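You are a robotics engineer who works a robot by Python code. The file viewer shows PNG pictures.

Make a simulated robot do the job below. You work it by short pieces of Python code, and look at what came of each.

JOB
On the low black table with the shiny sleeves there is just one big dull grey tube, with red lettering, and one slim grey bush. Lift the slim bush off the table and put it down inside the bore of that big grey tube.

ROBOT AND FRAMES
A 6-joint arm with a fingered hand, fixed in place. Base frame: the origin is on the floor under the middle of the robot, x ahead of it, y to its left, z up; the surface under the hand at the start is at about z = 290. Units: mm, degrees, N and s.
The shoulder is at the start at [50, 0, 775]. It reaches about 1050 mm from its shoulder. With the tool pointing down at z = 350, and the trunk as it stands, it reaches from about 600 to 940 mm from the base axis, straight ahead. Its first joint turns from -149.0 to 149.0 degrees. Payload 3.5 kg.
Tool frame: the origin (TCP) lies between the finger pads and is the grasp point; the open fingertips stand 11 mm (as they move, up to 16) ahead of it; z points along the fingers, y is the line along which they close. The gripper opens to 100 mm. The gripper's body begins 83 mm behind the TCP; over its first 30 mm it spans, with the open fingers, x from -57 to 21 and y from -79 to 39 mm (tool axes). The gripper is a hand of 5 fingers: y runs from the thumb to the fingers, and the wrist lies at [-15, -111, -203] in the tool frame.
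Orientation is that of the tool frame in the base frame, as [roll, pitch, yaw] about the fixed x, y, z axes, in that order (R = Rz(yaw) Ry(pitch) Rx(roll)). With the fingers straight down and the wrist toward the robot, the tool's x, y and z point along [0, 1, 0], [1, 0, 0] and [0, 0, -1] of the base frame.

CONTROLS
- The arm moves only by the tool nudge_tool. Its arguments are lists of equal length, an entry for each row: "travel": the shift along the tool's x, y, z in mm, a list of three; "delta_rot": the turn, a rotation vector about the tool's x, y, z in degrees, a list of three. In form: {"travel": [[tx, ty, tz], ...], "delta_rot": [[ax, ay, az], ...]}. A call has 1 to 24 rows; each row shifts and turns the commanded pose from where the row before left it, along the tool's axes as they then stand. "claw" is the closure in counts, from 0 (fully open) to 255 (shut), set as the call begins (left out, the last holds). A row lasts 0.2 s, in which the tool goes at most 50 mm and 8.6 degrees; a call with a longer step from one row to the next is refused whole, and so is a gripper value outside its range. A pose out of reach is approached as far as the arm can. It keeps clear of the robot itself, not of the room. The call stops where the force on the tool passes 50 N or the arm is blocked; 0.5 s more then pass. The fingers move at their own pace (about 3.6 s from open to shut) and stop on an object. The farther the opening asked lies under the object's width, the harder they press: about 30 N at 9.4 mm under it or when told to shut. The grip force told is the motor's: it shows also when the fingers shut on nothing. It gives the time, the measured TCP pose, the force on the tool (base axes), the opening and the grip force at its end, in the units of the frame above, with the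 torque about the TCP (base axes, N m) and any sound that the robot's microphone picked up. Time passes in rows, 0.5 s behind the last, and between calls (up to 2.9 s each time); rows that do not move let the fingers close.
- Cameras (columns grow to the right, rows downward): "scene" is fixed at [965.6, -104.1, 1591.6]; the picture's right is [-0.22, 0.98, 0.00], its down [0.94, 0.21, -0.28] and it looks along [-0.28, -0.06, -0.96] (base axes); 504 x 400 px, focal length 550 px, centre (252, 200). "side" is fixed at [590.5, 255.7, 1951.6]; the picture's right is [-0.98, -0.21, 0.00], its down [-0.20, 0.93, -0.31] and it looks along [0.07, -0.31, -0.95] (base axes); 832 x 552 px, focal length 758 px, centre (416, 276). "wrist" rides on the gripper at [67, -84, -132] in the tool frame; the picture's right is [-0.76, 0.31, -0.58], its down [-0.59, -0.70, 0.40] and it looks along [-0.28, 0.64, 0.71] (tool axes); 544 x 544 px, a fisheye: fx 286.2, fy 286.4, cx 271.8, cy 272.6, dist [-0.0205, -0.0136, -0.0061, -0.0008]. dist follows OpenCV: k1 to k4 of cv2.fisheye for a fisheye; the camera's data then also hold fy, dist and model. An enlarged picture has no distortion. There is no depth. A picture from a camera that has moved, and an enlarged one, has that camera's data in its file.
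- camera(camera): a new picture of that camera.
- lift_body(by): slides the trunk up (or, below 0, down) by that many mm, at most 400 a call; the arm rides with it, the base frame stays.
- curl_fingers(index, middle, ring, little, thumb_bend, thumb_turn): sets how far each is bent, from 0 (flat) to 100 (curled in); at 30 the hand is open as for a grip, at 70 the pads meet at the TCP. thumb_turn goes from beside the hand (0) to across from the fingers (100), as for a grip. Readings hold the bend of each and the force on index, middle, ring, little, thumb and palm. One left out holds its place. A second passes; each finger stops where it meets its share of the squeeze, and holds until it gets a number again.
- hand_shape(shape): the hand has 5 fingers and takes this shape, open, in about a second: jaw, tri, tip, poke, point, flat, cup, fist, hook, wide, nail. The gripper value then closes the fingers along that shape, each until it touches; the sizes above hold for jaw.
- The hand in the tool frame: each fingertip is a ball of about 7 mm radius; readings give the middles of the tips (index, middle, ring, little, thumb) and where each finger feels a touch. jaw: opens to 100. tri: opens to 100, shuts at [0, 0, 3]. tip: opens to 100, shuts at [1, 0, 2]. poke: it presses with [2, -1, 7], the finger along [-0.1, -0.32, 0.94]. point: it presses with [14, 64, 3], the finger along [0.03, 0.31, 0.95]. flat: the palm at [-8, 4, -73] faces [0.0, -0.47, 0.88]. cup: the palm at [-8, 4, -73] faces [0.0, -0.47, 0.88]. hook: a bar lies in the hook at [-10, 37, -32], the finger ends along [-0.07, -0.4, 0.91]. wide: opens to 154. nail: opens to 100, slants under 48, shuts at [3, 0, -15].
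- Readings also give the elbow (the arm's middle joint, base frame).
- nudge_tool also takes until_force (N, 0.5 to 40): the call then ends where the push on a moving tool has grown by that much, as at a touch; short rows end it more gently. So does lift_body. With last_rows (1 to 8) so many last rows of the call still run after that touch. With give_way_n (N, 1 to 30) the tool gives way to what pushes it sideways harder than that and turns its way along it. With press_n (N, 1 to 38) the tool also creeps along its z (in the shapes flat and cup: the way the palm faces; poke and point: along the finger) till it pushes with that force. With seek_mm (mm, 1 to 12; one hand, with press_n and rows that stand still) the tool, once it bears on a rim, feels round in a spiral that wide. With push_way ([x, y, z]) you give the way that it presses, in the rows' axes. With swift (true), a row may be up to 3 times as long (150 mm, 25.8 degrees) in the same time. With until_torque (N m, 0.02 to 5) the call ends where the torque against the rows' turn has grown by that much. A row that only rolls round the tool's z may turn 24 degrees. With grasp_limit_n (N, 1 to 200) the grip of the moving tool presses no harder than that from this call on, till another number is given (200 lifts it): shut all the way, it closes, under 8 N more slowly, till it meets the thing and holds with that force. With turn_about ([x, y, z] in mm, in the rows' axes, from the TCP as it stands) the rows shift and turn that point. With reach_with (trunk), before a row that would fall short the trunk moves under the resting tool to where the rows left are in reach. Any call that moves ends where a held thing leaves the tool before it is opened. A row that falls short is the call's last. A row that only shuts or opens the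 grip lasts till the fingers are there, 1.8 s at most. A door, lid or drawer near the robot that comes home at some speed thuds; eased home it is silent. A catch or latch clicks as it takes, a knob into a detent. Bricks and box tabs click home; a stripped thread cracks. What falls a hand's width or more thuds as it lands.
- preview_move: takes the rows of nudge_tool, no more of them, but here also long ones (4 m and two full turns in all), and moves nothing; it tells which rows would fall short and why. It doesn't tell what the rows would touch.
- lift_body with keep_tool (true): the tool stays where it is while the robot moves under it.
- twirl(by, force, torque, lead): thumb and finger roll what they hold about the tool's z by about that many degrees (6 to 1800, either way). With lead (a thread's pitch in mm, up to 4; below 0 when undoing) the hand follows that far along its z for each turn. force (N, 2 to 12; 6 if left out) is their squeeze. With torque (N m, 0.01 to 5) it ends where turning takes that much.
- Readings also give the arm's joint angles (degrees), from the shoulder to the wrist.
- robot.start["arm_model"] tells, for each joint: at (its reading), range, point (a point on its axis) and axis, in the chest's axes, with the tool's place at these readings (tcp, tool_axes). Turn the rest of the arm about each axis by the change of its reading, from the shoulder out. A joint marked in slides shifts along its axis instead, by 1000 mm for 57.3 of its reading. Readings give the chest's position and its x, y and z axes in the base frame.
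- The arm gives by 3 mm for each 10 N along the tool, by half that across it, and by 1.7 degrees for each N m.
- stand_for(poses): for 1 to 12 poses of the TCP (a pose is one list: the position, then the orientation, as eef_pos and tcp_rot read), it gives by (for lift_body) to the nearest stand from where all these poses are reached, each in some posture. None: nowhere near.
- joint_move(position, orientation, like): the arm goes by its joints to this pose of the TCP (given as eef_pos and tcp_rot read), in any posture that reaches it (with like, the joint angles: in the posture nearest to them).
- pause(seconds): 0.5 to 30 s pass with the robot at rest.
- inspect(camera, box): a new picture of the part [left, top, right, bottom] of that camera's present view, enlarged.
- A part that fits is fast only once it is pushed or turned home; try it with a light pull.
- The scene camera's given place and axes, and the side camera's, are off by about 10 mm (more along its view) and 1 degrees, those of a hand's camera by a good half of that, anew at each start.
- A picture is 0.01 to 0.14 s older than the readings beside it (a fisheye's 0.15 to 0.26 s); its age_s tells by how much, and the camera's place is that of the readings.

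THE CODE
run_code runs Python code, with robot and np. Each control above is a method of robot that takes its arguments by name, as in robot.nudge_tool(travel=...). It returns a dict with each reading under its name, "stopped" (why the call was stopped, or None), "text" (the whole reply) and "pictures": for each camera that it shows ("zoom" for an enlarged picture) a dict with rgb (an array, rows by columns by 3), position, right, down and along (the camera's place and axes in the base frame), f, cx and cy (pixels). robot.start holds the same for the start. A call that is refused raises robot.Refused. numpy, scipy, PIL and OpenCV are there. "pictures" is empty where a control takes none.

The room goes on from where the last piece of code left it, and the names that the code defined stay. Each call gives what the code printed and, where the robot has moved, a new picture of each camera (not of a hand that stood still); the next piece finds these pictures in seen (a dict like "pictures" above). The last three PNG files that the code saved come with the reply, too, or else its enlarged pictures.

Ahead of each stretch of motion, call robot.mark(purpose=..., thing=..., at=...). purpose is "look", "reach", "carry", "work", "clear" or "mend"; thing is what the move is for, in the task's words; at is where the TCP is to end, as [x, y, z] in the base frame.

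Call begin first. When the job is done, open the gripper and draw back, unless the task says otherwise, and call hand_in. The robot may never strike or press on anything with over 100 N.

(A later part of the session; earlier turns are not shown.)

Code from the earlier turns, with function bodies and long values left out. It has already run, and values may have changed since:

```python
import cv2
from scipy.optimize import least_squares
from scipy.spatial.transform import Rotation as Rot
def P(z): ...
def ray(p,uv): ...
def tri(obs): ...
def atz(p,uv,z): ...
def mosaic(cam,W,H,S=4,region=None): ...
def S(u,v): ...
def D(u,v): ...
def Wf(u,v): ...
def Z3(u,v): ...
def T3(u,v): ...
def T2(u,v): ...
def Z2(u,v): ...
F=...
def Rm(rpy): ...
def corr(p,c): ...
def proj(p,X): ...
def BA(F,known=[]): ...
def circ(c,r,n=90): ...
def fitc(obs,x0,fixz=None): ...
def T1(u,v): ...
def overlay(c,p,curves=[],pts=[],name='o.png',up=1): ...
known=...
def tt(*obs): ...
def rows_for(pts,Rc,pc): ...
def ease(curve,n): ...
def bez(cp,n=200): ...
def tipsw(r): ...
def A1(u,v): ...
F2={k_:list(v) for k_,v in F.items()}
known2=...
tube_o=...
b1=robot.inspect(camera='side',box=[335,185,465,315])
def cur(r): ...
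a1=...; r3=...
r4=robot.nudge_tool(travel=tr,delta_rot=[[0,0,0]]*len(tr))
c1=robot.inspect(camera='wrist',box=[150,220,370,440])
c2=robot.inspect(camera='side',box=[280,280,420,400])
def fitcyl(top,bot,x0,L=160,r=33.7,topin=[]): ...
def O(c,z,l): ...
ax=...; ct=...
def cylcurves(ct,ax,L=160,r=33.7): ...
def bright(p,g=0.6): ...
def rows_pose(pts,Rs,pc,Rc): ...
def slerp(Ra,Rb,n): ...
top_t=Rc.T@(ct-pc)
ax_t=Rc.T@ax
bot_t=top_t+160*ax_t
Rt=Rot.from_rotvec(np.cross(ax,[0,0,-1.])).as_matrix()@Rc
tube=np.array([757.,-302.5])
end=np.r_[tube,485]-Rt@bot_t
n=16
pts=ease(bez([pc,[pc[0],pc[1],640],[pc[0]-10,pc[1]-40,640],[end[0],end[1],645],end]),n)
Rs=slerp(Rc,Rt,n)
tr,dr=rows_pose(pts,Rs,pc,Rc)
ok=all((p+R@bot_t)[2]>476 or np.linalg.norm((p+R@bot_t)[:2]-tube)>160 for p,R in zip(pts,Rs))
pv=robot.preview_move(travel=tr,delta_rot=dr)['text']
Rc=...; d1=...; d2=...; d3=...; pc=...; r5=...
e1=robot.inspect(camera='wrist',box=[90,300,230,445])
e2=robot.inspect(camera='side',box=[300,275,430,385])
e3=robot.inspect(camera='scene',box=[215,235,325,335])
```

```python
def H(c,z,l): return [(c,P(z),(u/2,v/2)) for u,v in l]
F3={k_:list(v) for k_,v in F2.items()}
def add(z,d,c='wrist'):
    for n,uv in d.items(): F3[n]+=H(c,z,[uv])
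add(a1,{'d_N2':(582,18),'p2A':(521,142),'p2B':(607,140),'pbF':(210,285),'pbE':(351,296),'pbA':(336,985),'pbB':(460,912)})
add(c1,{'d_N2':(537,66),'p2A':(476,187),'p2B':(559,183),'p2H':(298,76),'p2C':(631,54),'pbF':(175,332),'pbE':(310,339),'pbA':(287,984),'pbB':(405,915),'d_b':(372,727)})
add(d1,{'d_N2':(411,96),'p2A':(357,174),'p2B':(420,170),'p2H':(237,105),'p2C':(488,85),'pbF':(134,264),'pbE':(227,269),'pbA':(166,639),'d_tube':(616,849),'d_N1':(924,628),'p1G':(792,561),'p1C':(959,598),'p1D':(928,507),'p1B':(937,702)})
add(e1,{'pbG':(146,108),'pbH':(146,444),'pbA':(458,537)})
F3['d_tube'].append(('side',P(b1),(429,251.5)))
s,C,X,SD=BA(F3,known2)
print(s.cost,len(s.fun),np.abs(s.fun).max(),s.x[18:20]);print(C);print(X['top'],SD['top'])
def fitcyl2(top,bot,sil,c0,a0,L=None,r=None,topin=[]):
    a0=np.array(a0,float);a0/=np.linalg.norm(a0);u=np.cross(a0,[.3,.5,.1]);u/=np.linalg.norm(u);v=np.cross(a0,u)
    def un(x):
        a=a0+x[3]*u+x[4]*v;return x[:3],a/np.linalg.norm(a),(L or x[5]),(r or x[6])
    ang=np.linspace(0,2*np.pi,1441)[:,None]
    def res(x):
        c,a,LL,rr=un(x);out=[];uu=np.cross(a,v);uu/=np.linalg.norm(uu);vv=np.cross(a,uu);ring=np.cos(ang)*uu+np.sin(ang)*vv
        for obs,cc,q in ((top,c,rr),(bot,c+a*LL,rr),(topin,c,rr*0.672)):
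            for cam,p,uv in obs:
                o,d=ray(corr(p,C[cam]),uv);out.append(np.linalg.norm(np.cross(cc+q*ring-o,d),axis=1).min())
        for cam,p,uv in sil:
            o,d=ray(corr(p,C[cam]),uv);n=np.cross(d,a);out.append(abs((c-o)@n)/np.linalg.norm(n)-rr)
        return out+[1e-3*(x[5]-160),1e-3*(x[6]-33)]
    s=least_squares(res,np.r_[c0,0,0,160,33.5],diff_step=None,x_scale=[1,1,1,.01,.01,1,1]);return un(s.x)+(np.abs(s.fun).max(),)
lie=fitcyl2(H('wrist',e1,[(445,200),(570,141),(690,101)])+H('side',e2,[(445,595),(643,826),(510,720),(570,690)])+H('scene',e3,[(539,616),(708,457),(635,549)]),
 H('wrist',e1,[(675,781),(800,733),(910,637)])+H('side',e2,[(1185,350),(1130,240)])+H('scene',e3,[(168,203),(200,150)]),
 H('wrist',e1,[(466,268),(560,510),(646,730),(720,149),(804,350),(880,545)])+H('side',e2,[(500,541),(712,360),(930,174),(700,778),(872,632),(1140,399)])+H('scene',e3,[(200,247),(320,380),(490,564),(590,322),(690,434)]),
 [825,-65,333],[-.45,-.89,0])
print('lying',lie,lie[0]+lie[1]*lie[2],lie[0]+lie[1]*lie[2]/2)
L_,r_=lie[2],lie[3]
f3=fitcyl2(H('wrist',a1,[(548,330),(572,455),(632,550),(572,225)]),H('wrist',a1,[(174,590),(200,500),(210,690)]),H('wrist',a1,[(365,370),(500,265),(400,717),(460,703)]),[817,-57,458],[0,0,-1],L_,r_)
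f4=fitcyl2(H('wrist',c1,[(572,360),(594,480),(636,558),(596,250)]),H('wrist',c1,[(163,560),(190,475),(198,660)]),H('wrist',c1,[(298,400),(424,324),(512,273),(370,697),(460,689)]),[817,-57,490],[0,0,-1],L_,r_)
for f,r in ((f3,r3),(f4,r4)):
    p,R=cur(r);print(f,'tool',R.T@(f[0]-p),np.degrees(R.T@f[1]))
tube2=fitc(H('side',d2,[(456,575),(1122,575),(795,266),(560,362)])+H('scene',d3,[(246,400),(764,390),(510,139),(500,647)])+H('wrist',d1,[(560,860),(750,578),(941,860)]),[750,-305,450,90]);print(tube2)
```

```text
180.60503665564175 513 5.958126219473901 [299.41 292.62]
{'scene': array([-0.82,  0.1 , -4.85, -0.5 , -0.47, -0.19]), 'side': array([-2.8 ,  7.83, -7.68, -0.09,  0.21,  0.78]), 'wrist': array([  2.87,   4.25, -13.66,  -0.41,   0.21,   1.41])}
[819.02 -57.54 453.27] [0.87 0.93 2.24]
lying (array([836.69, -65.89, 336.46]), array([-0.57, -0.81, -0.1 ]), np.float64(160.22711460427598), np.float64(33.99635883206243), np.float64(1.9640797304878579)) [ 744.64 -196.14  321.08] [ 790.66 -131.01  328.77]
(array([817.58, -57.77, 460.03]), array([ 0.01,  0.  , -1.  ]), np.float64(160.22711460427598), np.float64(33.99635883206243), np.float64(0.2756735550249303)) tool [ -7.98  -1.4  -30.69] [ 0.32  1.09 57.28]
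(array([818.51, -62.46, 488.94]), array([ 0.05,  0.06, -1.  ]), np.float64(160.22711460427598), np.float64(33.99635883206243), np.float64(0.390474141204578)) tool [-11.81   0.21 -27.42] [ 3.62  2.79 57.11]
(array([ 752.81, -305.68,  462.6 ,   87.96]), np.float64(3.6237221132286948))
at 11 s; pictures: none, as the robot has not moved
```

```python
for n in F3:
    es=[]
    for c,p,uv in F3[n]:
        o,d=ray(corr(p,C[c]),uv);es.append((c,round(float(np.linalg.norm(np.cross(X[n]-o,d))),1)))
    if max(e for c,e in es)>2.5: print(n,es)
am=robot.start['arm_model'];chest=np.array([0.6,0.6,783.5])
def fk(q):
    R=np.eye(3);t=np.zeros(3)
    for i in range(7):
        a=np.array(am['axis'][i]);p=np.array(am['point'][i]);d=q[i]-am['at'][i]
        if not a.any(): continue
        if am['slides'][i]: Ri=np.eye(3);ti=a*d*1000/57.3
        else: Ri=Rot.from_rotvec(a*np.radians(d)).as_matrix();ti=p-Ri@p
        t=R@ti+t;R=R@Ri
    return R@np.array(am['tcp'])+t+chest+[0,0,7],R@np.array(am['tool_axes']).T
def ik(p,R,q0):
    def res(q):
        pp,RR=fk(q);return np.r_[pp-p,200*Rot.from_matrix(RR.T@R).as_rotvec(),1e-3*(q-q0)]
    return least_squares(res,q0).x
print(fk(r5['joint angles'])[0],r5['eef_pos'])
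HS=np.array([[11,24,-80,12],[8,41,-40,12],[7,47,-20,9],[6,53,1,8],[-12,29,-76,12],[-11,58,-41,12],[-11,53,4,8],[-33,24,-80,12],[-30,48,-43,12],[-27,54,1,8],[-48,15,-86,12],[-46,38,-53,12],[-43,52,-20,8],
[0,-54,3,8],[0,-59,-26,12],[3,-48,-60,13],[8,-30,-90,16],[-43,-8,-110,16],[10,-8,-110,15],[-15,-48,-128,42],[-15,-75,-160,45],[-15,-111,-203,65],[70,-90,-138,23]],float)
cyls={'tube':(752,-307,90),'S3':(1001,-244,89),'S1':(527,-346,89),'S2':(717,-535,89)}
def clear(p,R):
    W=p+HS[:,:3]@R.T;rr=HS[:,3]
    w=W[-2];sh=np.array([50,0,775.]);arm=np.array([w+(sh-w)*t for t in (.1,.2,.3,.4)]);W=np.vstack([W,arm]);rr=np.r_[rr,[70]*4]
    best=(1e9,)
    for n,(x,y,r) in cyls.items():
        dr_=np.hypot(W[:,0]-x,W[:,1]-y)-r;dz=W[:,2]-455
        d=np.where((dr_>0)&(dz>0),np.hypot(dr_,dz),np.maximum(dr_,dz))-rr
        if d.min()<best[0]: best=(round(d.min()),n,int(d.argmin()))
    low=W[:,2]-rr
    return best,round(low.min()),int(low.argmin())
def report(pts,Rs,q):
    q=np.array(q,float)
    for p,R in zip(pts,Rs):
        q=ik(p,R,q);print(p.round(0),q.round(0),clear(p,R))
    return q
bc=np.array([790.3,-131,328.]);a=-lie[1]
yv=np.cross(a,[0,0,1.]);yv/=np.linalg.norm(yv);z0=np.cross(a,yv)
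def grasp(th,along=0,depth=12):
    t=np.radians(th);R=np.c_[np.cos(t)*a+np.sin(t)*z0,yv,np.cos(t)*z0-np.sin(t)*a];return bc+along*a+depth*z0,R
for th in (15,0,-5,-10):
    p,R=grasp(th,-2);print(th);report([p],[R],r5['joint angles'])
gp,gR=grasp(-5,-2)
c_t=gR.T@(bc-gp)
for az in (0,15,30,45,60):
    y2=np.array([np.cos(np.radians(az)),np.sin(np.radians(az)),0]);a2_=np.array([0,0,-1.])
    R2=np.c_[a2_,y2,np.cross(a2_,y2)]@np.c_[a,yv,z0].T@gR;p2=np.array([817,-55,378])-R2@c_t
    print('az',az,np.degrees(Rot.from_matrix(gR.T@R2).magnitude()))
    report(ease([gp,p2],8),slerp(gR,R2,8),ik(gp,gR,np.array(r5['joint angles'])))
```

```text
d_tube [('scene', 0.3), ('wrist', 1.1), ('wrist', 7.7), ('side', 0.4)]
d_N1 [('scene', 0.2), ('side', 0.2), ('wrist', 5.4)]
d_N2 [('scene', 0.2), ('side', 0.3), ('wrist', 1.9), ('wrist', 4.1), ('wrist', 0.6), ('wrist', 1.7), ('wrist', 6.0)]
p1A [('scene', 0.6), ('side', 0.2), ('wrist', 5.7)]
p1B [('scene', 0.2), ('side', 0.2), ('wrist', 3.4), ('wrist', 5.0)]
p1C [('scene', 0.2), ('side', 0.3), ('wrist', 4.8)]
p1D [('scene', 0.2), ('side', 0.3), ('wrist', 5.3)]
p1G [('scene', 0.2), ('side', 0.6), ('wrist', 6.3)]
p2A [('scene', 0.5), ('side', 0.8), ('wrist', 0.6), ('wrist', 3.8), ('wrist', 0.7), ('wrist', 1.4), ('wrist', 5.3)]
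p2B [('scene', 0.0), ('side', 0.3), ('wrist', 0.9), ('wrist', 4.0), ('wrist', 0.6), ('wrist', 1.4), ('wrist', 5.3)]
p2H [('scene', 0.1), ('side', 0.5), ('wrist', 0.9), ('wrist', 3.4), ('wrist', 1.7), ('wrist', 5.7)]
p2C [('side', 0.2), ('wrist', 2.4), ('wrist', 5.2), ('wrist', 1.0), ('wrist', 5.7)]
pbA [('scene', 0.3), ('side', 0.6), ('wrist', 0.8), ('wrist', 2.6), ('wrist', 0.2), ('wrist', 2.1), ('wrist', 6.2), ('wrist', 1.3)]
pbB [('scene', 0.2), ('side', 0.4), ('wrist', 0.5), ('wrist', 2.7), ('wrist', 0.5), ('wrist', 2.1)]
pbE [('scene', 0.5), ('side', 0.2), ('wrist', 2.6), ('wrist', 0.3), ('wrist', 2.2), ('wrist', 6.6)]
pbF [('scene', 0.4), ('side', 0.0), ('wrist', 0.5), ('wrist', 2.8), ('wrist', 0.2), ('wrist', 1.5), ('wrist', 5.4)]
[ 800.93 -118.72  621.22] [801.1, -118.7, 621.3]
15
[ 790. -132.  316.] [  5.  68.   0.  13. -37. -45.  49.] ((29, 'tube', 12), 305, 13)
0
[ 790. -132.  316.] [  9.  67.  -0.  12. -21. -33.  43.] ((17, 'tube', 11), 303, 6)
-5
[ 790. -132.  316.] [ 10.  67.  -0.  12. -14. -30.  39.] ((13, 'tube', 11), 302, 6)
-10
[ 790. -132.  316.] [ 12.  66.   0.  11.  -6. -27.  33.] ((9, 'tube', 10), 300, 9)
az 0 100.30349578415543
[ 791. -129.  318.] [  9.  67.  -0.  12. -20. -31.  41.] ((19, 'tube', 11), 306, 6)
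[ 794. -122.  325.] [  6.  68.  -0.  12. -33. -35.  46.] ((37, 'tube', 11), 311, 13)
[ 798. -112.  336.] [  1.  68.  -0.  13. -50. -42.  49.] ((64, 'tube', 12), 319, 13)
[803. -99. 348.] [ -4.  67.  -0.  14. -65. -51.  48.] ((92, 'S3', 9), 330, 13)
[809. -87. 360.] [ -8.  65.  -0.  15. -79. -58.  44.] ((99, 'S3', 9), 344, 13)
[813. -76. 371.] [-10.  63.  -0.  16. -89. -63.  38.] ((109, 'S3', 9), 320, 22)
[816. -69. 378.] [-11.  62.  -0.  16. -97. -65.  34.] ((117, 'S3', 6), 304, 22)
[817. -67. 380.] [-12.  61.  -0.  16. -99. -66.  33.] ((119, 'S3', 6), 299, 22)
az 15 105.00832960137286
[ 791. -129.  318.] [  9.  67.  -0.  12. -20. -30.  41.] ((19, 'tube', 11), 306, 13)
[ 794. -122.  325.] [  6.  67.  -0.  12. -34. -33.  46.] ((38, 'tube', 11), 309, 13)
[ 799. -112.  336.] [  1.  67.  -0.  12. -53. -37.  50.] ((68, 'tube', 12), 316, 13)
[805. -99. 348.] [ -3.  66.  -0.  12. -71. -42.  50.] ((92, 'S3', 9), 327, 13)
[811. -87. 360.] [ -7.  63.  -0.  13. -87. -47.  48.] ((103, 'S3', 9), 341, 22)
[816. -76. 371.] [  -8.   61.   -0.   13. -100.  -50.   44.] ((116, 'S3', 9), 316, 22)
[819. -69. 378.] [  -9.   60.   -0.   14. -109.  -51.   41.] ((125, 'tube', 13), 303, 22)
[820. -67. 380.] [  -9.   59.   -0.   14. -112.  -52.   40.] ((126, 'tube', 13), 299, 22)
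az 30 111.02367756173606
[ 791. -129.  318.] [  9.  67.  -0.  12. -20. -30.  40.] ((19, 'tube', 11), 305, 13)
[ 795. -122.  325.] [  6.  67.  -0.  11. -35. -30.  45.] ((39, 'tube', 11), 308, 13)
[ 800. -111.  336.] [  2.  66.  -0.  11. -56. -31.  51.] ((72, 'tube', 12), 313, 13)
[806. -99. 348.] [ -2.  64.  -0.  11. -79. -33.  55.] ((94, 'S3', 9), 324, 13)
[813. -86. 360.] [  -4.   62.   -0.   12. -100.  -36.   56.] ((109, 'S3', 9), 335, 22)
[818. -75. 371.] [  -5.   59.   -0.   12. -116.  -38.   55.] ((112, 'tube', 13), 312, 22)
[822. -68. 378.] [  -5.   58.   -0.   12. -128.  -39.   54.] ((114, 'tube', 13), 302, 22)
[823. -65. 380.] [  -5.   57.   -0.   12. -131.  -39.   54.] ((116, 'tube', 13), 299, 22)
az 45 118.12808326279398
[ 791. -129.  318.] [  9.  67.   0.  12. -19. -29.  40.] ((19, 'tube', 11), 305, 13)
[ 795. -122.  325.] [  6.  66.   0.  11. -35. -27.  44.] ((40, 'tube', 11), 306, 13)
[ 801. -111.  336.] [  3.  65.   0.  11. -60. -25.  53.] ((74, 'tube', 11), 311, 13)
[808. -98. 348.] [  0.  62.   0.  11. -91. -25.  64.] ((97, 'S3', 9), 321, 13)
[814. -85. 360.] [  -1.   60.    0.   11. -121.  -26.   73.] ((103, 'tube', 13), 328, 22)
[820. -73. 371.] [  -1.   58.    0.   11. -144.  -28.   78.] ((104, 'tube', 13), 308, 22)
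[824. -66. 378.] [  -0.   57.    0.   11. -159.  -30.   80.] ((107, 'tube', 13), 301, 22)
[825. -63. 380.] [   0.   56.    0.   11. -164.  -31.   80.] ((109, 'tube', 13), 299, 22)
az 60 126.11098204479828
[ 791. -129.  318.] [  9.  67.   0.  11. -19. -28.  39.] ((20, 'tube', 11), 305, 13)
[ 795. -121.  325.] [  7.  66.   0.  11. -34. -24.  43.] ((40, 'tube', 11), 305, 13)
[ 801. -110.  336.] [  4.  64.   0.  10. -66. -18.  57.] ((75, 'tube', 11), 308, 13)
[809. -96. 348.] [   2.   61.    0.   10. -114.  -17.   84.] ((101, 'tube', 13), 317, 13)
[816. -83. 360.] [   3.   58.    0.   10. -157.  -21.  105.] ((98, 'tube', 13), 321, 22)
[822. -71. 371.] [   4.   57.    0.   10. -185.  -27.  112.] ((99, 'tube', 13), 304, 22)
[826. -64. 378.] [   5.   56.    0.   10. -200.  -31.  114.] ((104, 'tube', 13), 299, 22)
[827. -61. 380.] [   6.   56.    0.   10. -205.  -32.  114.] ((106, 'tube', 13), 299, 22)
at 11 s; pictures: none, as the robot has not moved
```

```python
d1b=robot.inspect(camera='wrist',box=[120,220,370,470])
def track(pa,pb,uv,w=14,sr=14):
    A=cv2.cvtColor(pa['rgb'],cv2.COLOR_RGB2GRAY);B=cv2.cvtColor(pb['rgb'],cv2.COLOR_RGB2GRAY)
    p1,st,er=cv2.calcOpticalFlowPyrLK(A,B,np.float32([[uv]]),None,winSize=(31,31),maxLevel=2);return tuple(map(float,p1[0,0]))
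F3={k_:list(v) for k_,v in F.items()}
add(a1,{'d_N2':(582,18),'p2A':(521,142),'p2B':(607,140),'pbF':(210,285),'pbE':(351,296),'pbA':(336,985),'pbB':(460,912)})
for n,(u,v) in {'d_N2':(411,96),'p2A':(357,174),'p2B':(420,170),'p2H':(237,105),'p2C':(488,85),'pbF':(134,264),'pbE':(227,269),'pbA':(166,639),'d_tube':(616,849),'d_N1':(924,628),'p1G':(792,561),'p1C':(959,598),'p1D':(928,507),'p1B':(937,702)}.items():
    uv=track(P(d1),P(d1b),(u/2,v/2));F3[n].append(('wrist',P(d1b),uv))
print(uv,u/2,v/2)
add(e1,{'pbG':(146,108),'pbH':(146,444),'pbA':(458,537)})
F3['d_tube'].append(('side',P(b1),(429,251.5)))
s,C,X,SD=BA(F3,known)
print(s.cost,len(s.fun),np.abs(s.fun).max(),s.x[18:20]);print(C);print(X['top'],SD['top'])
lie=fitcyl2(H('wrist',e1,[(445,200),(570,141),(690,101)])+H('side',e2,[(445,595),(643,826),(510,720),(570,690)])+H('scene',e3,[(539,616),(708,457),(635,549)]),
 H('wrist',e1,[(675,781),(800,733),(910,637)])+H('side',e2,[(1185,350),(1130,240)])+H('scene',e3,[(168,203),(200,150)]),
 H('wrist',e1,[(466,268),(560,510),(646,730),(720,149),(804,350),(880,545)])+H('side',e2,[(500,541),(712,360),(930,174),(700,778),(872,632),(1140,399)])+H('scene',e3,[(200,247),(320,380),(490,564),(590,322),(690,434)]),
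 [825,-65,333],[-.45,-.89,0])
print('lying',lie,lie[0]+lie[1]*lie[2],lie[0]+lie[1]*lie[2]/2)
L_,r_=lie[2],lie[3]
f3=fitcyl2(H('wrist',a1,[(548,330),(572,455),(632,550),(572,225)]),H('wrist',a1,[(174,590),(200,500),(210,690)]),H('wrist',a1,[(365,370),(500,265),(400,717),(460,703)]),[817,-57,458],[0,0,-1],L_,r_)
f4=fitcyl2(H('wrist',c1,[(572,360),(594,480),(636,558),(596,250)]),H('wrist',c1,[(163,560),(190,475),(198,660)]),H('wrist',c1,[(298,400),(424,324),(512,273),(370,697),(460,689)]),[817,-57,490],[0,0,-1],L_,r_)
for f,r in ((f3,r3),(f4,r4)):
    p,R=cur(r);print(f,'tool',R.T@(f[0]-p),np.degrees(R.T@f[1]))
print('tube before',fitc(tube_o+O('side',b1,[(565,215),(385,383),(260,336),(510,338)]),[750,-290,450,85]))
print('tube now',fitc(H('side',d2,[(456,575),(1122,575),(795,266),(560,362)])+H('scene',d3,[(246,400),(764,390),(510,139),(500,647)]),[750,-305,450,90]))
print('boss',fitc(H('side',e2,[(370,850),(912,810),(640,1076),(440,990),(850,980)])+H('scene',e3,[(870,500),(660,699),(680,281),(500,630)])+H('wrist',e1,[(203,260),(420,445),(450,20),(260,400)]),[817,-57,297,60]))
g2=robot.inspect(camera='side',box=[300,275,430,385])
print('change',np.abs(P(g2)['rgb'].astype(int)-P(e2)['rgb']).mean())
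overlay('side',bright(P(g2)),cylcurves(lie[0],lie[1],L_,r_),[],'o2.png',1)
overlay('wrist',bright(P(d1b)),cylcurves(lie[0],lie[1],L_,r_),[],'o1.png',2)
```

```text
(462.09600830078125, 345.84503173828125) 468.5 351.0
35.02970251782539 438 2.6997126686973867 [299.56 293.49]
{'scene': array([ 2.05,  0.34, -1.56, -0.54, -0.72, -1.03]), 'side': array([ 1.88,  4.25, -2.4 , -0.15, -0.04, -0.06]), 'wrist': array([  2.34,   5.3 , -13.53,  -0.05,   0.09,   0.78])}
[818.42 -56.94 458.56] [0.95 0.86 1.86]
lying (array([836.14, -65.48, 337.18]), array([-0.56, -0.82, -0.09]), np.float64(159.88144838413098), np.float64(33.890285889966584), np.float64(1.8483704033511212)) [ 746.16 -196.77  322.09] [ 791.15 -131.13  329.64]
(array([817.24, -57.02, 460.1 ]), array([ 0.01, -0.  , -1.  ]), np.float64(159.88144838413098), np.float64(33.890285889966584), np.float64(0.27261515605593445)) tool [ -7.23  -1.73 -30.76] [ 0.12  1.19 57.28]
(array([818.42, -61.81, 488.69]), array([ 0.05,  0.06, -1.  ]), np.float64(159.88144838413098), np.float64(33.890285889966584), np.float64(0.36832233754307)) tool [-11.15   0.13 -27.17] [ 3.46  2.79 57.12]
tube before (array([ 757.84, -300.  ,  453.36,   89.16]), np.float64(1.8014520224319313))
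tube now (array([ 756.04, -307.89,  448.37,   89.75]), np.float64(1.0959913927485587))
boss (array([815.73, -57.7 , 296.55,  60.78]), np.float64(1.9790064763327422))
change 0.7977749907097733
at 11 s; pictures: o2.png, o1.png
```

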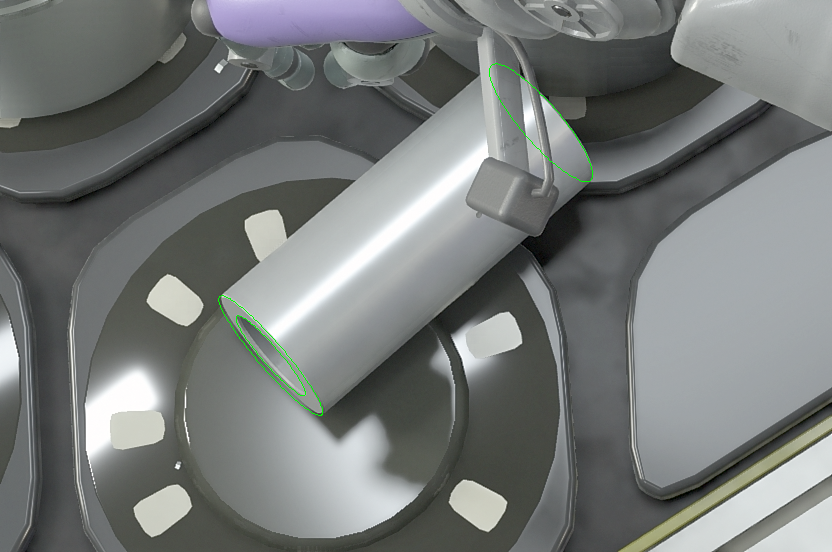

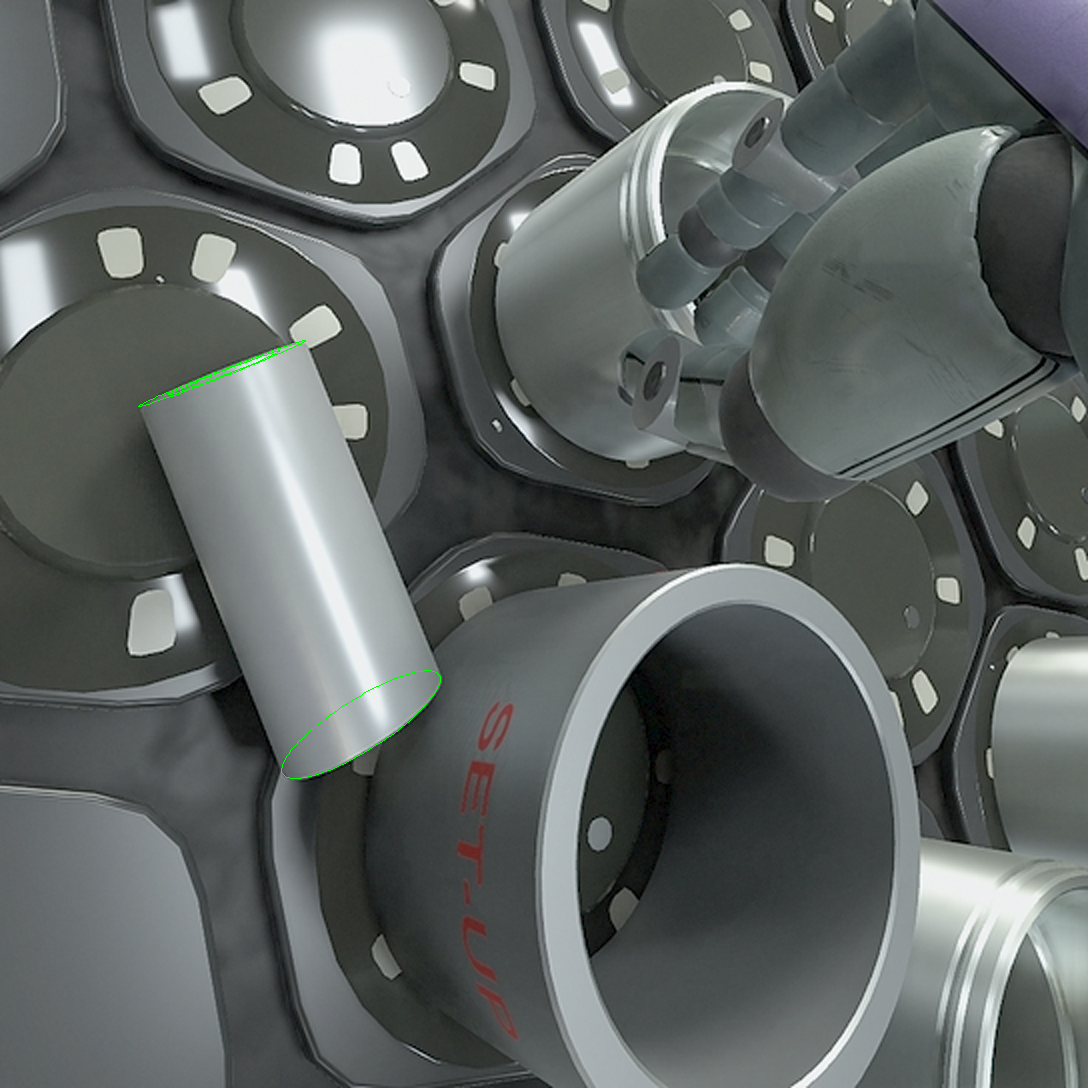

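```python
cyls['tube']=(755,-307,90)
bc=lie[0]+lie[1]*lie[2]/2;a=-lie[1]
yv=np.cross(a,[0,0,1.]);yv/=np.linalg.norm(yv);z0=np.cross(a,yv)
gp,gR=grasp(-5,-1,12)
hv=gp+np.array([0,0,68.])+8*np.r_[a[:2],0]
pc,Rc=cur(r5);n=14
pts=ease(bez([pc,[hv[0]+6,hv[1]+10,480],hv]),n);Rs=slerp(Rc,gR,n)
report(list(pts[6:])+[gp],Rs[6:]+[gR],r5['joint angles'])
tr,dr=rows_pose(pts,Rs,pc,Rc)
pv=robot.preview_move(travel=tr,delta_rot=dr)['text'];print(pv,hv)
if pv.startswith('every'):
    robot.mark(purpose='mend',thing='slim grey bush',at=gp.round(1).tolist())
    r6=robot.nudge_tool(travel=tr,delta_rot=dr,claw=20);print(r6['text'])
```

```text
[ 800. -118.  503.] [ 10.  83.  -0.  10.  -1. -45.   9.] ((84, 'tube', 12), 491, 6)
[ 800. -118.  477.] [ 10.  81.  -0.  10.  -3. -43.  15.] ((63, 'tube', 12), 464, 6)
[ 799. -119.  452.] [ 10.  78.  -0.  10.  -6. -41.  20.] ((48, 'tube', 12), 439, 6)
[ 798. -121.  430.] [ 10.  76.  -0.  10.  -8. -39.  25.] ((35, 'tube', 11), 417, 6)
[ 797. -122.  411.] [ 10.  75.  -0.  10. -10. -37.  30.] ((26, 'tube', 11), 398, 6)
[ 796. -123.  397.] [ 10.  73.  -0.  10. -11. -36.  33.] ((23, 'tube', 11), 384, 6)
[ 796. -124.  389.] [  9.  73.  -0.  11. -12. -36.  35.] ((22, 'tube', 11), 375, 6)
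[ 796. -124.  386.] [  9.  72.  -0.  11. -12. -35.  36.] ((21, 'tube', 11), 372, 6)
[ 791. -131.  318.] [ 10.  67.  -0.  12. -13. -30.  37.] ((13, 'tube', 11), 304, 6)
every row is in reach
fingertips at the last pose, as now bent (base frame): [[809.0, -126.0, 383.0], [796.0, -137.0, 379.0], [789.0, -152.0, 380.0], [787.0, -172.0, 388.0], [791.0, -121.0, 382.0]] [ 795.73 -124.44  385.6 ]
time: 14.6
eef_pos: [797.2, -125.1, 385.2]
tcp_rot: [179.9, -10.4, 55.8]
wrist_force: [0.9, -0.1, -0.1]
ft_torque: [-0.02, -0.01, 0.01]
gripper_width: 93.4
grasp_force: 0.1
shape: jaw
bend: [33.0, 33.0, 33.0, 34.0, 32.0, 98.0]
finger forces: [0.1, 0.0, 0.0, 0.1, 0.1, 0.0]
fingertips: [[5.6, 52.1, 0.2], [-11.2, 53.1, 3.6], [-27.2, 52.8, 0.6], [-43.5, 51.6, -18.6], [-0.2, -54.1, 2.9]]
joint angles: [9.5, 72.5, 0.0, 10.6, -12.3, -35.3, 36.0]
elbow: [581.2, -87.4, 603.8]
joints allow a turn about the tool's z of: [100.0, -120.0]
trunk travel left (down, up): [-270.0, 440.0]
chest position: [0.4, -0.4, 783.7]
chest axes: [[1.0, 0.0, -0.0009], [0.0, 1.0, -0.0004], [0.0009, 0.0004, 1.0]]
at 15 s; pictures: scene, wrist, side
```

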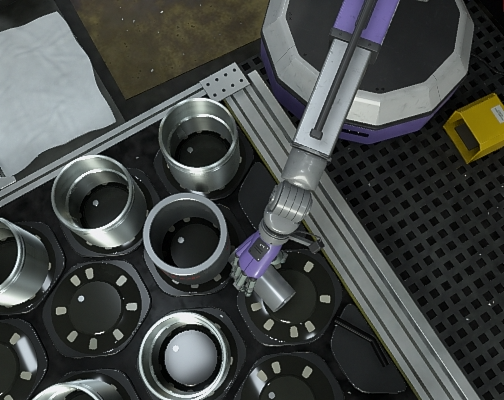

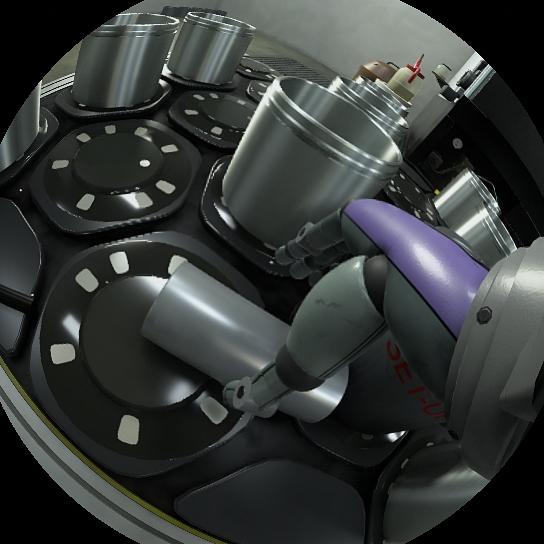

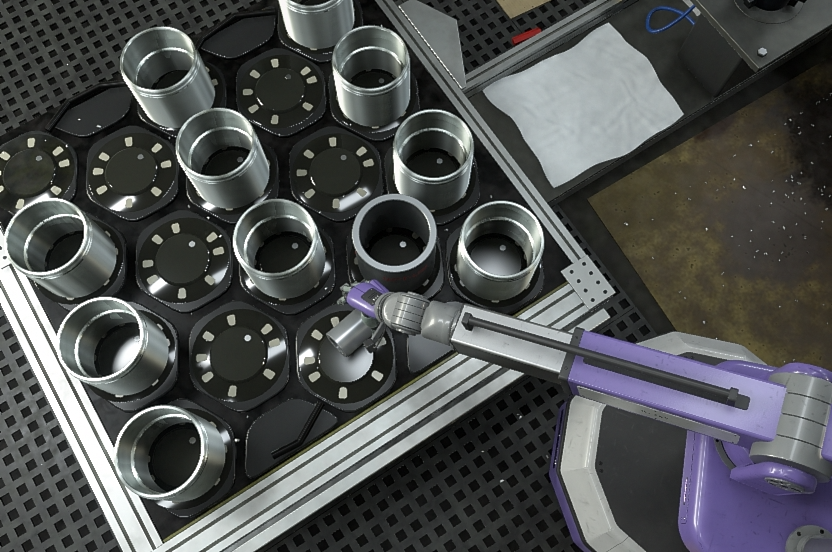

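```python
g1=robot.inspect(camera='wrist',box=[120,220,370,450]);g2=robot.inspect(camera='side',box=[300,185,460,370]);g3=robot.inspect(camera='scene',box=[195,215,315,325])
cu=cylcurves(lie[0],lie[1],L_,r_)
overlay('wrist',bright(P(g1)),cu,tipsw(r6),'o1.png',2);overlay('side',bright(P(g2)),cu,tipsw(r6),'o2.png',2);overlay('scene',bright(P(g3)),cu,tipsw(r6),'o3.png',2)
```

```text
at 15 s; pictures: o1.png, o2.png, o3.png
```

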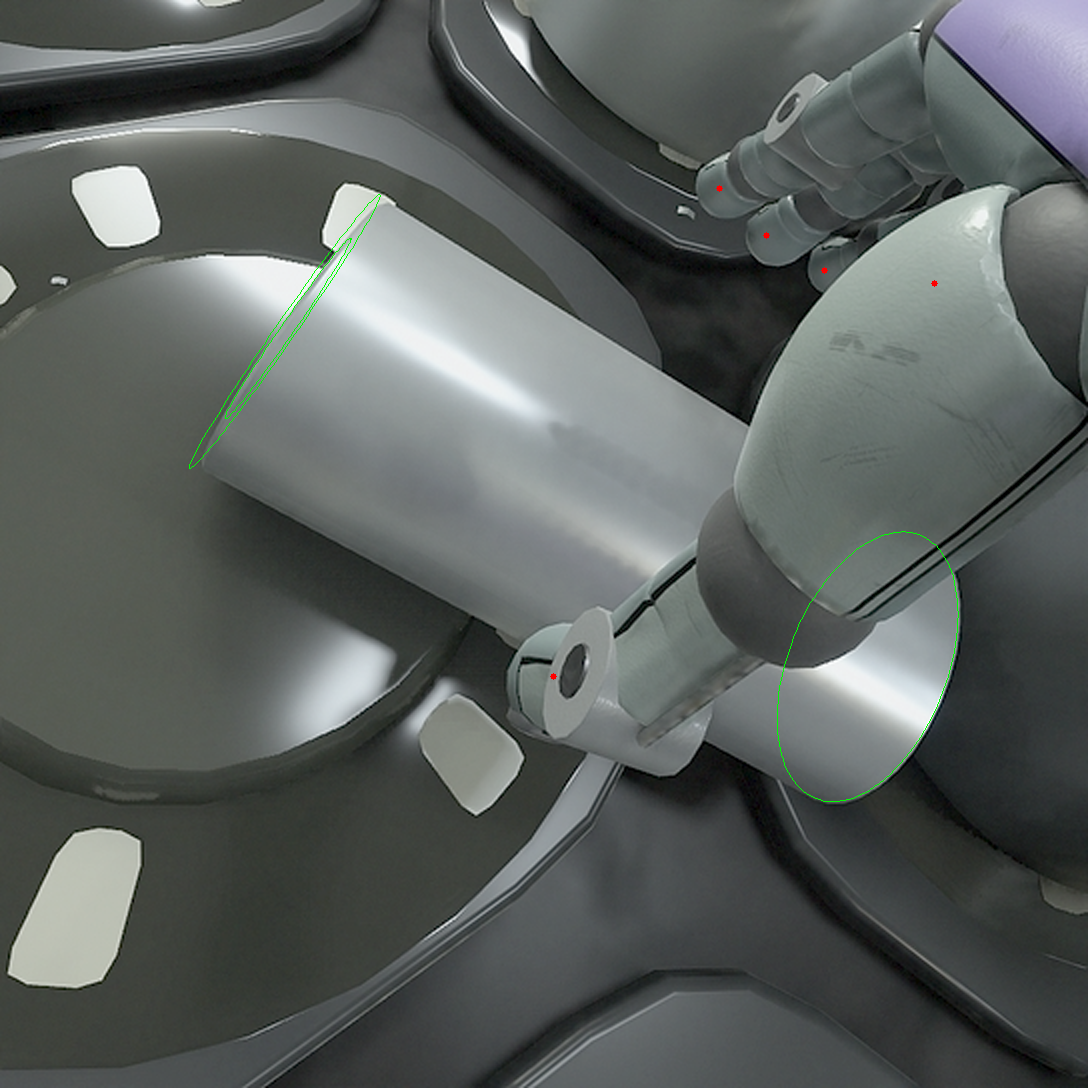

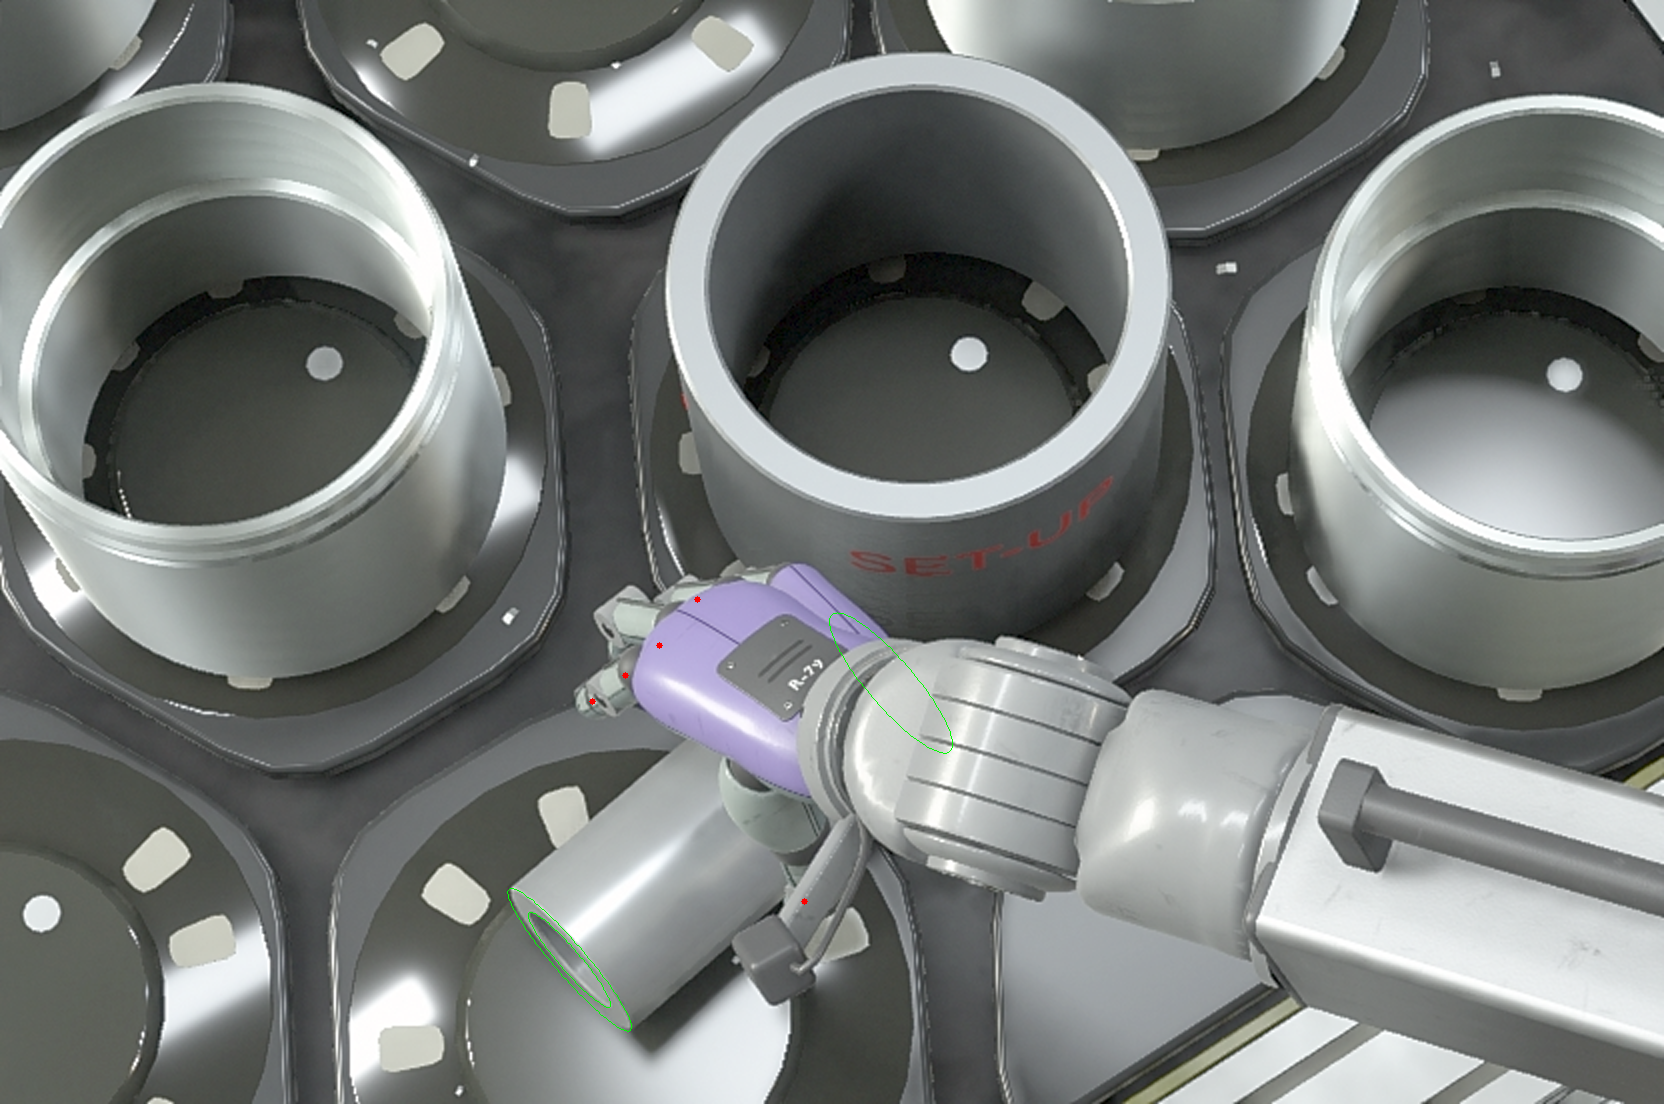

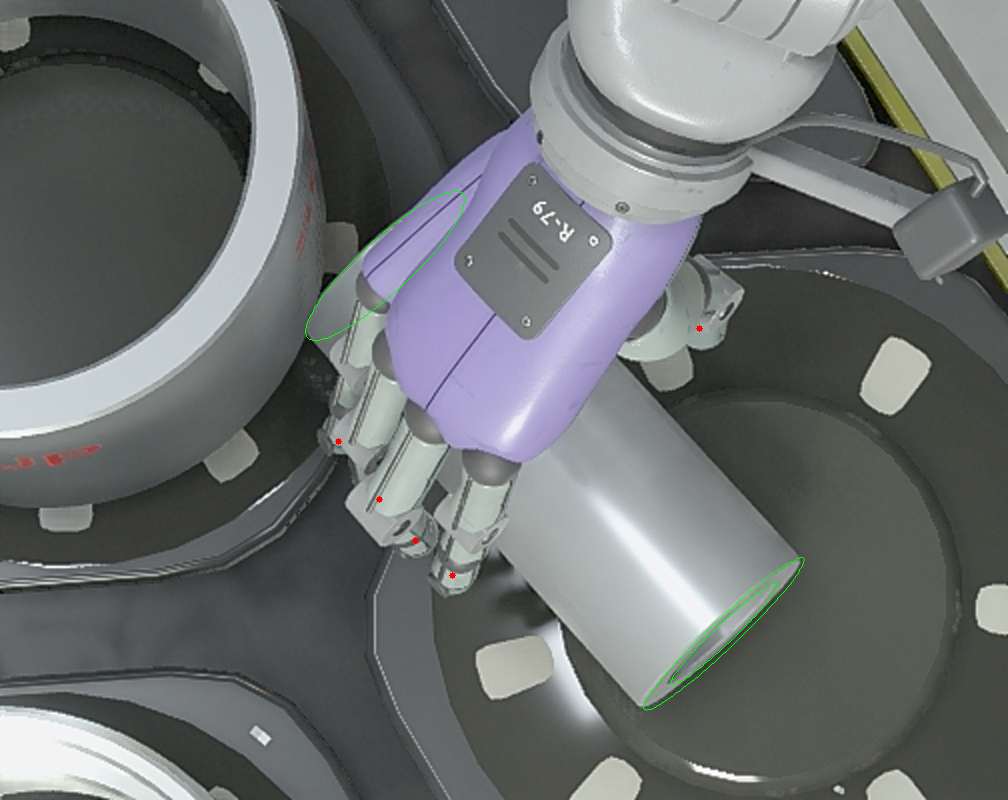

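```python
pc,Rc=cur(r6)
n=8
tr,dr=rows_pose(ease(bez([hv,[gp[0]+1,gp[1]+1.5,345],gp]),n),[gR]*n,hv,gR)
robot.mark(purpose='mend',thing='slim grey bush',at=gp.round(1).tolist())
r7=robot.nudge_tool(travel=tr,delta_rot=dr,until_force=5);print(r7['text'])
if r7['stopped'] is None and max(r7['finger forces'])<1.0:
    r8=robot.nudge_tool(travel=[[0,0,0]],delta_rot=[[0,0,0]],claw=255);print(r8['text'])
```

```text
time: 18.0
eef_pos: [789.1, -132.2, 317.8]
tcp_rot: [179.9, -10.3, 55.8]
wrist_force: [0.0, -0.6, 0.0]
ft_torque: [0.01, 0.0, 0.02]
gripper_width: 93.4
grasp_force: 0.1
shape: jaw
bend: [33.0, 33.0, 33.0, 34.0, 32.0, 98.0]
finger forces: [0.0, 0.0, 0.0, 0.0, 0.0, 0.0]
fingertips: [[5.6, 52.1, 0.2], [-11.2, 53.1, 3.6], [-27.2, 52.8, 0.6], [-43.5, 51.6, -18.6], [-0.2, -54.1, 2.9]]
joint angles: [10.2, 66.9, 0.0, 11.7, -13.3, -29.7, 36.9]
elbow: [576.9, -95.2, 545.9]
joints allow a turn about the tool's z of: [90.0, -10.0]
trunk travel left (down, up): [-270.0, 440.0]
chest position: [0.4, -0.4, 783.7]
chest axes: [[1.0, 0.0, -0.0009], [0.0, 1.0, -0.0004], [0.0009, 0.0004, 1.0]]
time: 20.8
eef_pos: [788.9, -132.3, 318.0]
tcp_rot: [-179.8, -10.5, 55.7]
wrist_force: [0.2, -0.3, 0.8]
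mean force: [0.36, -0.39, 0.27]
ft_torque: [0.1, 0.07, 0.03]
gripper_width: 58.9
grasp_force: 30.3
shape: jaw
bend: [45.0, 47.0, 47.0, 42.0, 48.0, 100.0]
finger forces: [18.0, 8.1, 2.4, 0.0, 28.2, 0.0]
fingertips: [[5.5, 37.4, 3.7], [-12.1, 35.9, 3.3], [-27.1, 36.9, 0.7], [-43.6, 44.1, -15.6], [0.3, -35.2, 4.1]]
touch: [[7.3, 31.8, -21.3], [-10.5, 31.7, 3.2], [-26.5, 30.9, 1.2], -, [-0.1, -31.3, 3.2]]
joint angles: [10.3, 67.0, 0.0, 11.7, -13.0, -29.9, 36.5]
elbow: [577.5, -96.3, 545.4]
joints allow a turn about the tool's z of: [90.0, -10.0]
trunk travel left (down, up): [-270.0, 440.0]
chest position: [0.3, -0.4, 783.7]
chest axes: [[1.0, 0.0, -0.0009], [0.0, 1.0, -0.0003], [0.0009, 0.0003, 1.0]]
at 21 s; pictures: scene, wrist, side
```

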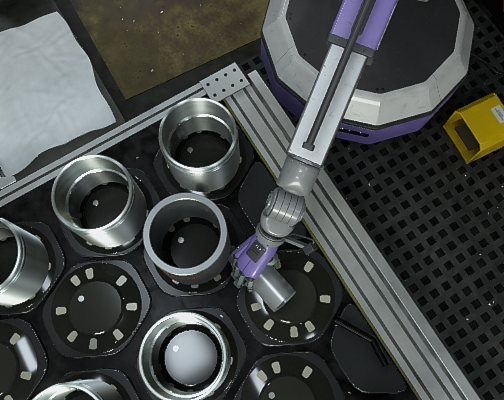

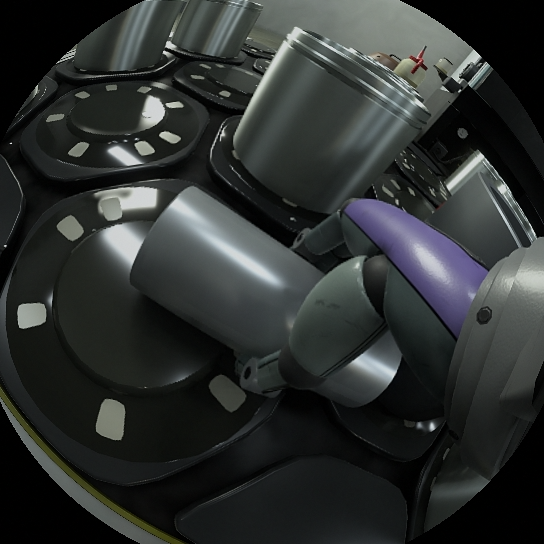

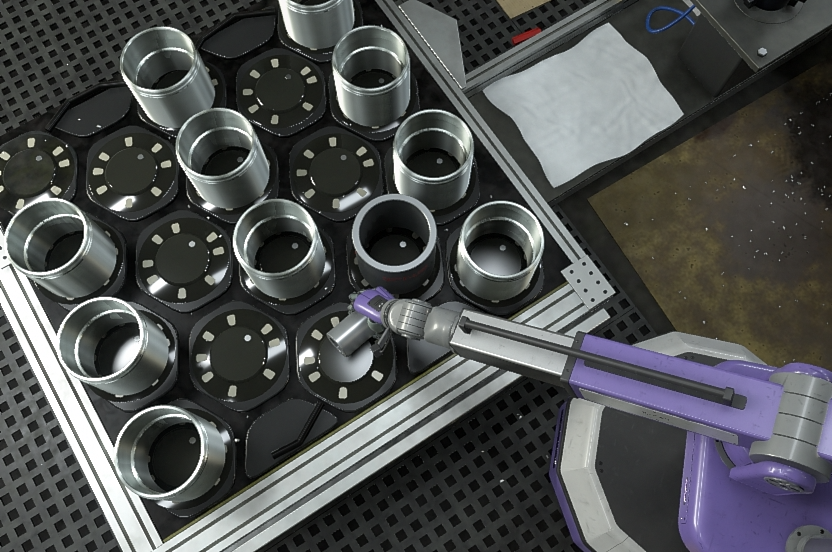

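```python
k1=robot.inspect(camera='wrist',box=[110,160,420,430])
n=6
lp=gp+np.array([0,0,16.])+12*np.r_[a[:2],0]
tr,dr=rows_pose(ease([gp,lp],n),[gR]*n,gp,gR)
robot.mark(purpose='mend',thing='slim grey bush',at=[821,-67,379])
r9=robot.nudge_tool(travel=tr,delta_rot=dr);print(r9['text'])
```

```text
time: 22.3
eef_pos: [796.4, -120.4, 333.2]
tcp_rot: [179.9, -10.4, 55.7]
wrist_force: [-0.4, 0.4, -9.5]
ft_torque: [0.0, 0.01, 0.03]
gripper_width: 56.6
grasp_force: 29.6
shape: jaw
bend: [45.0, 47.0, 47.0, 40.0, 50.0, 100.0]
finger forces: [15.1, 8.2, 3.3, 0.0, 27.1, 0.0]
fingertips: [[5.4, 37.8, 4.0], [-10.9, 36.1, 3.9], [-28.6, 35.8, 0.2], [-43.1, 44.9, -17.0], [0.3, -35.2, 4.1]]
touch: [[7.4, 31.2, -18.7], [-11.7, 32.2, 3.6], [-27.9, 30.8, 1.1], -, [0.0, -31.4, 3.7]]
joint angles: [9.0, 68.3, 0.0, 11.6, -14.2, -31.4, 38.4]
elbow: [583.9, -84.7, 557.9]
joints allow a turn about the tool's z of: [90.0, -110.0]
trunk travel left (down, up): [-270.0, 440.0]
chest position: [2.7, 0.2, 782.4]
chest axes: [[1.0, 0.0, -0.0017], [0.0, 1.0, -0.0003], [0.0017, 0.0003, 1.0]]
at 22 s; pictures: scene, wrist, side, 085_zoom.png
```

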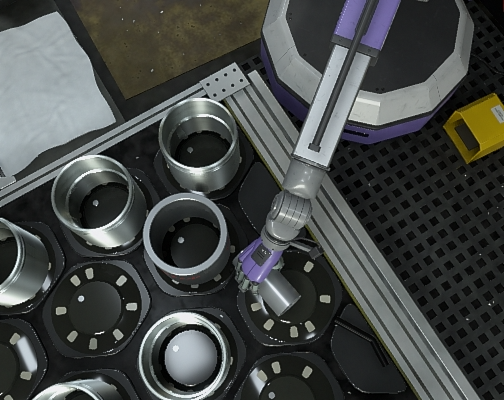

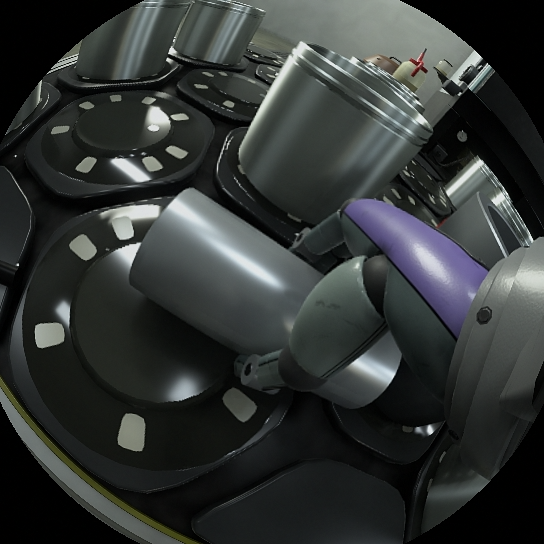

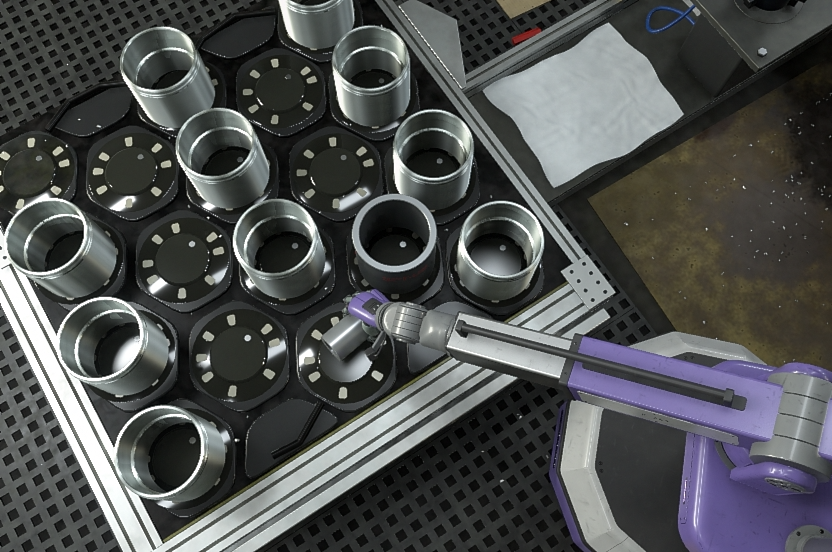

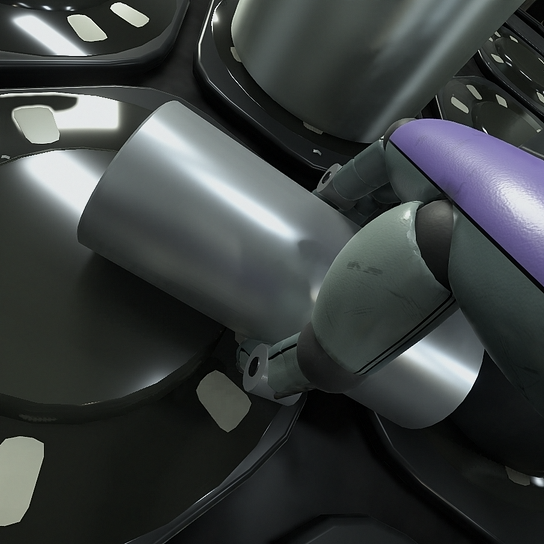

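```python
k2=robot.inspect(camera='wrist',box=[110,160,420,430]);k3=robot.inspect(camera='side',box=[300,275,430,385])
overlay('wrist',bright(P(k1)),cylcurves(lie[0],lie[1],L_,r_),[],'o1.png',2)
p8,R8=cur(r8);e_t=R8.T@(lie[0]-p8);a_t=R8.T@lie[1]
p9,R9=cur(r9);cu=cylcurves(p9+R9@e_t,R9@a_t,L_,r_)
overlay('wrist',bright(P(k2)),cu,[],'o2.png',2);overlay('side',bright(P(k3)),cu,[],'o3.png',1)
```

```text
at 22 s; pictures: o1.png, o2.png, o3.png
```

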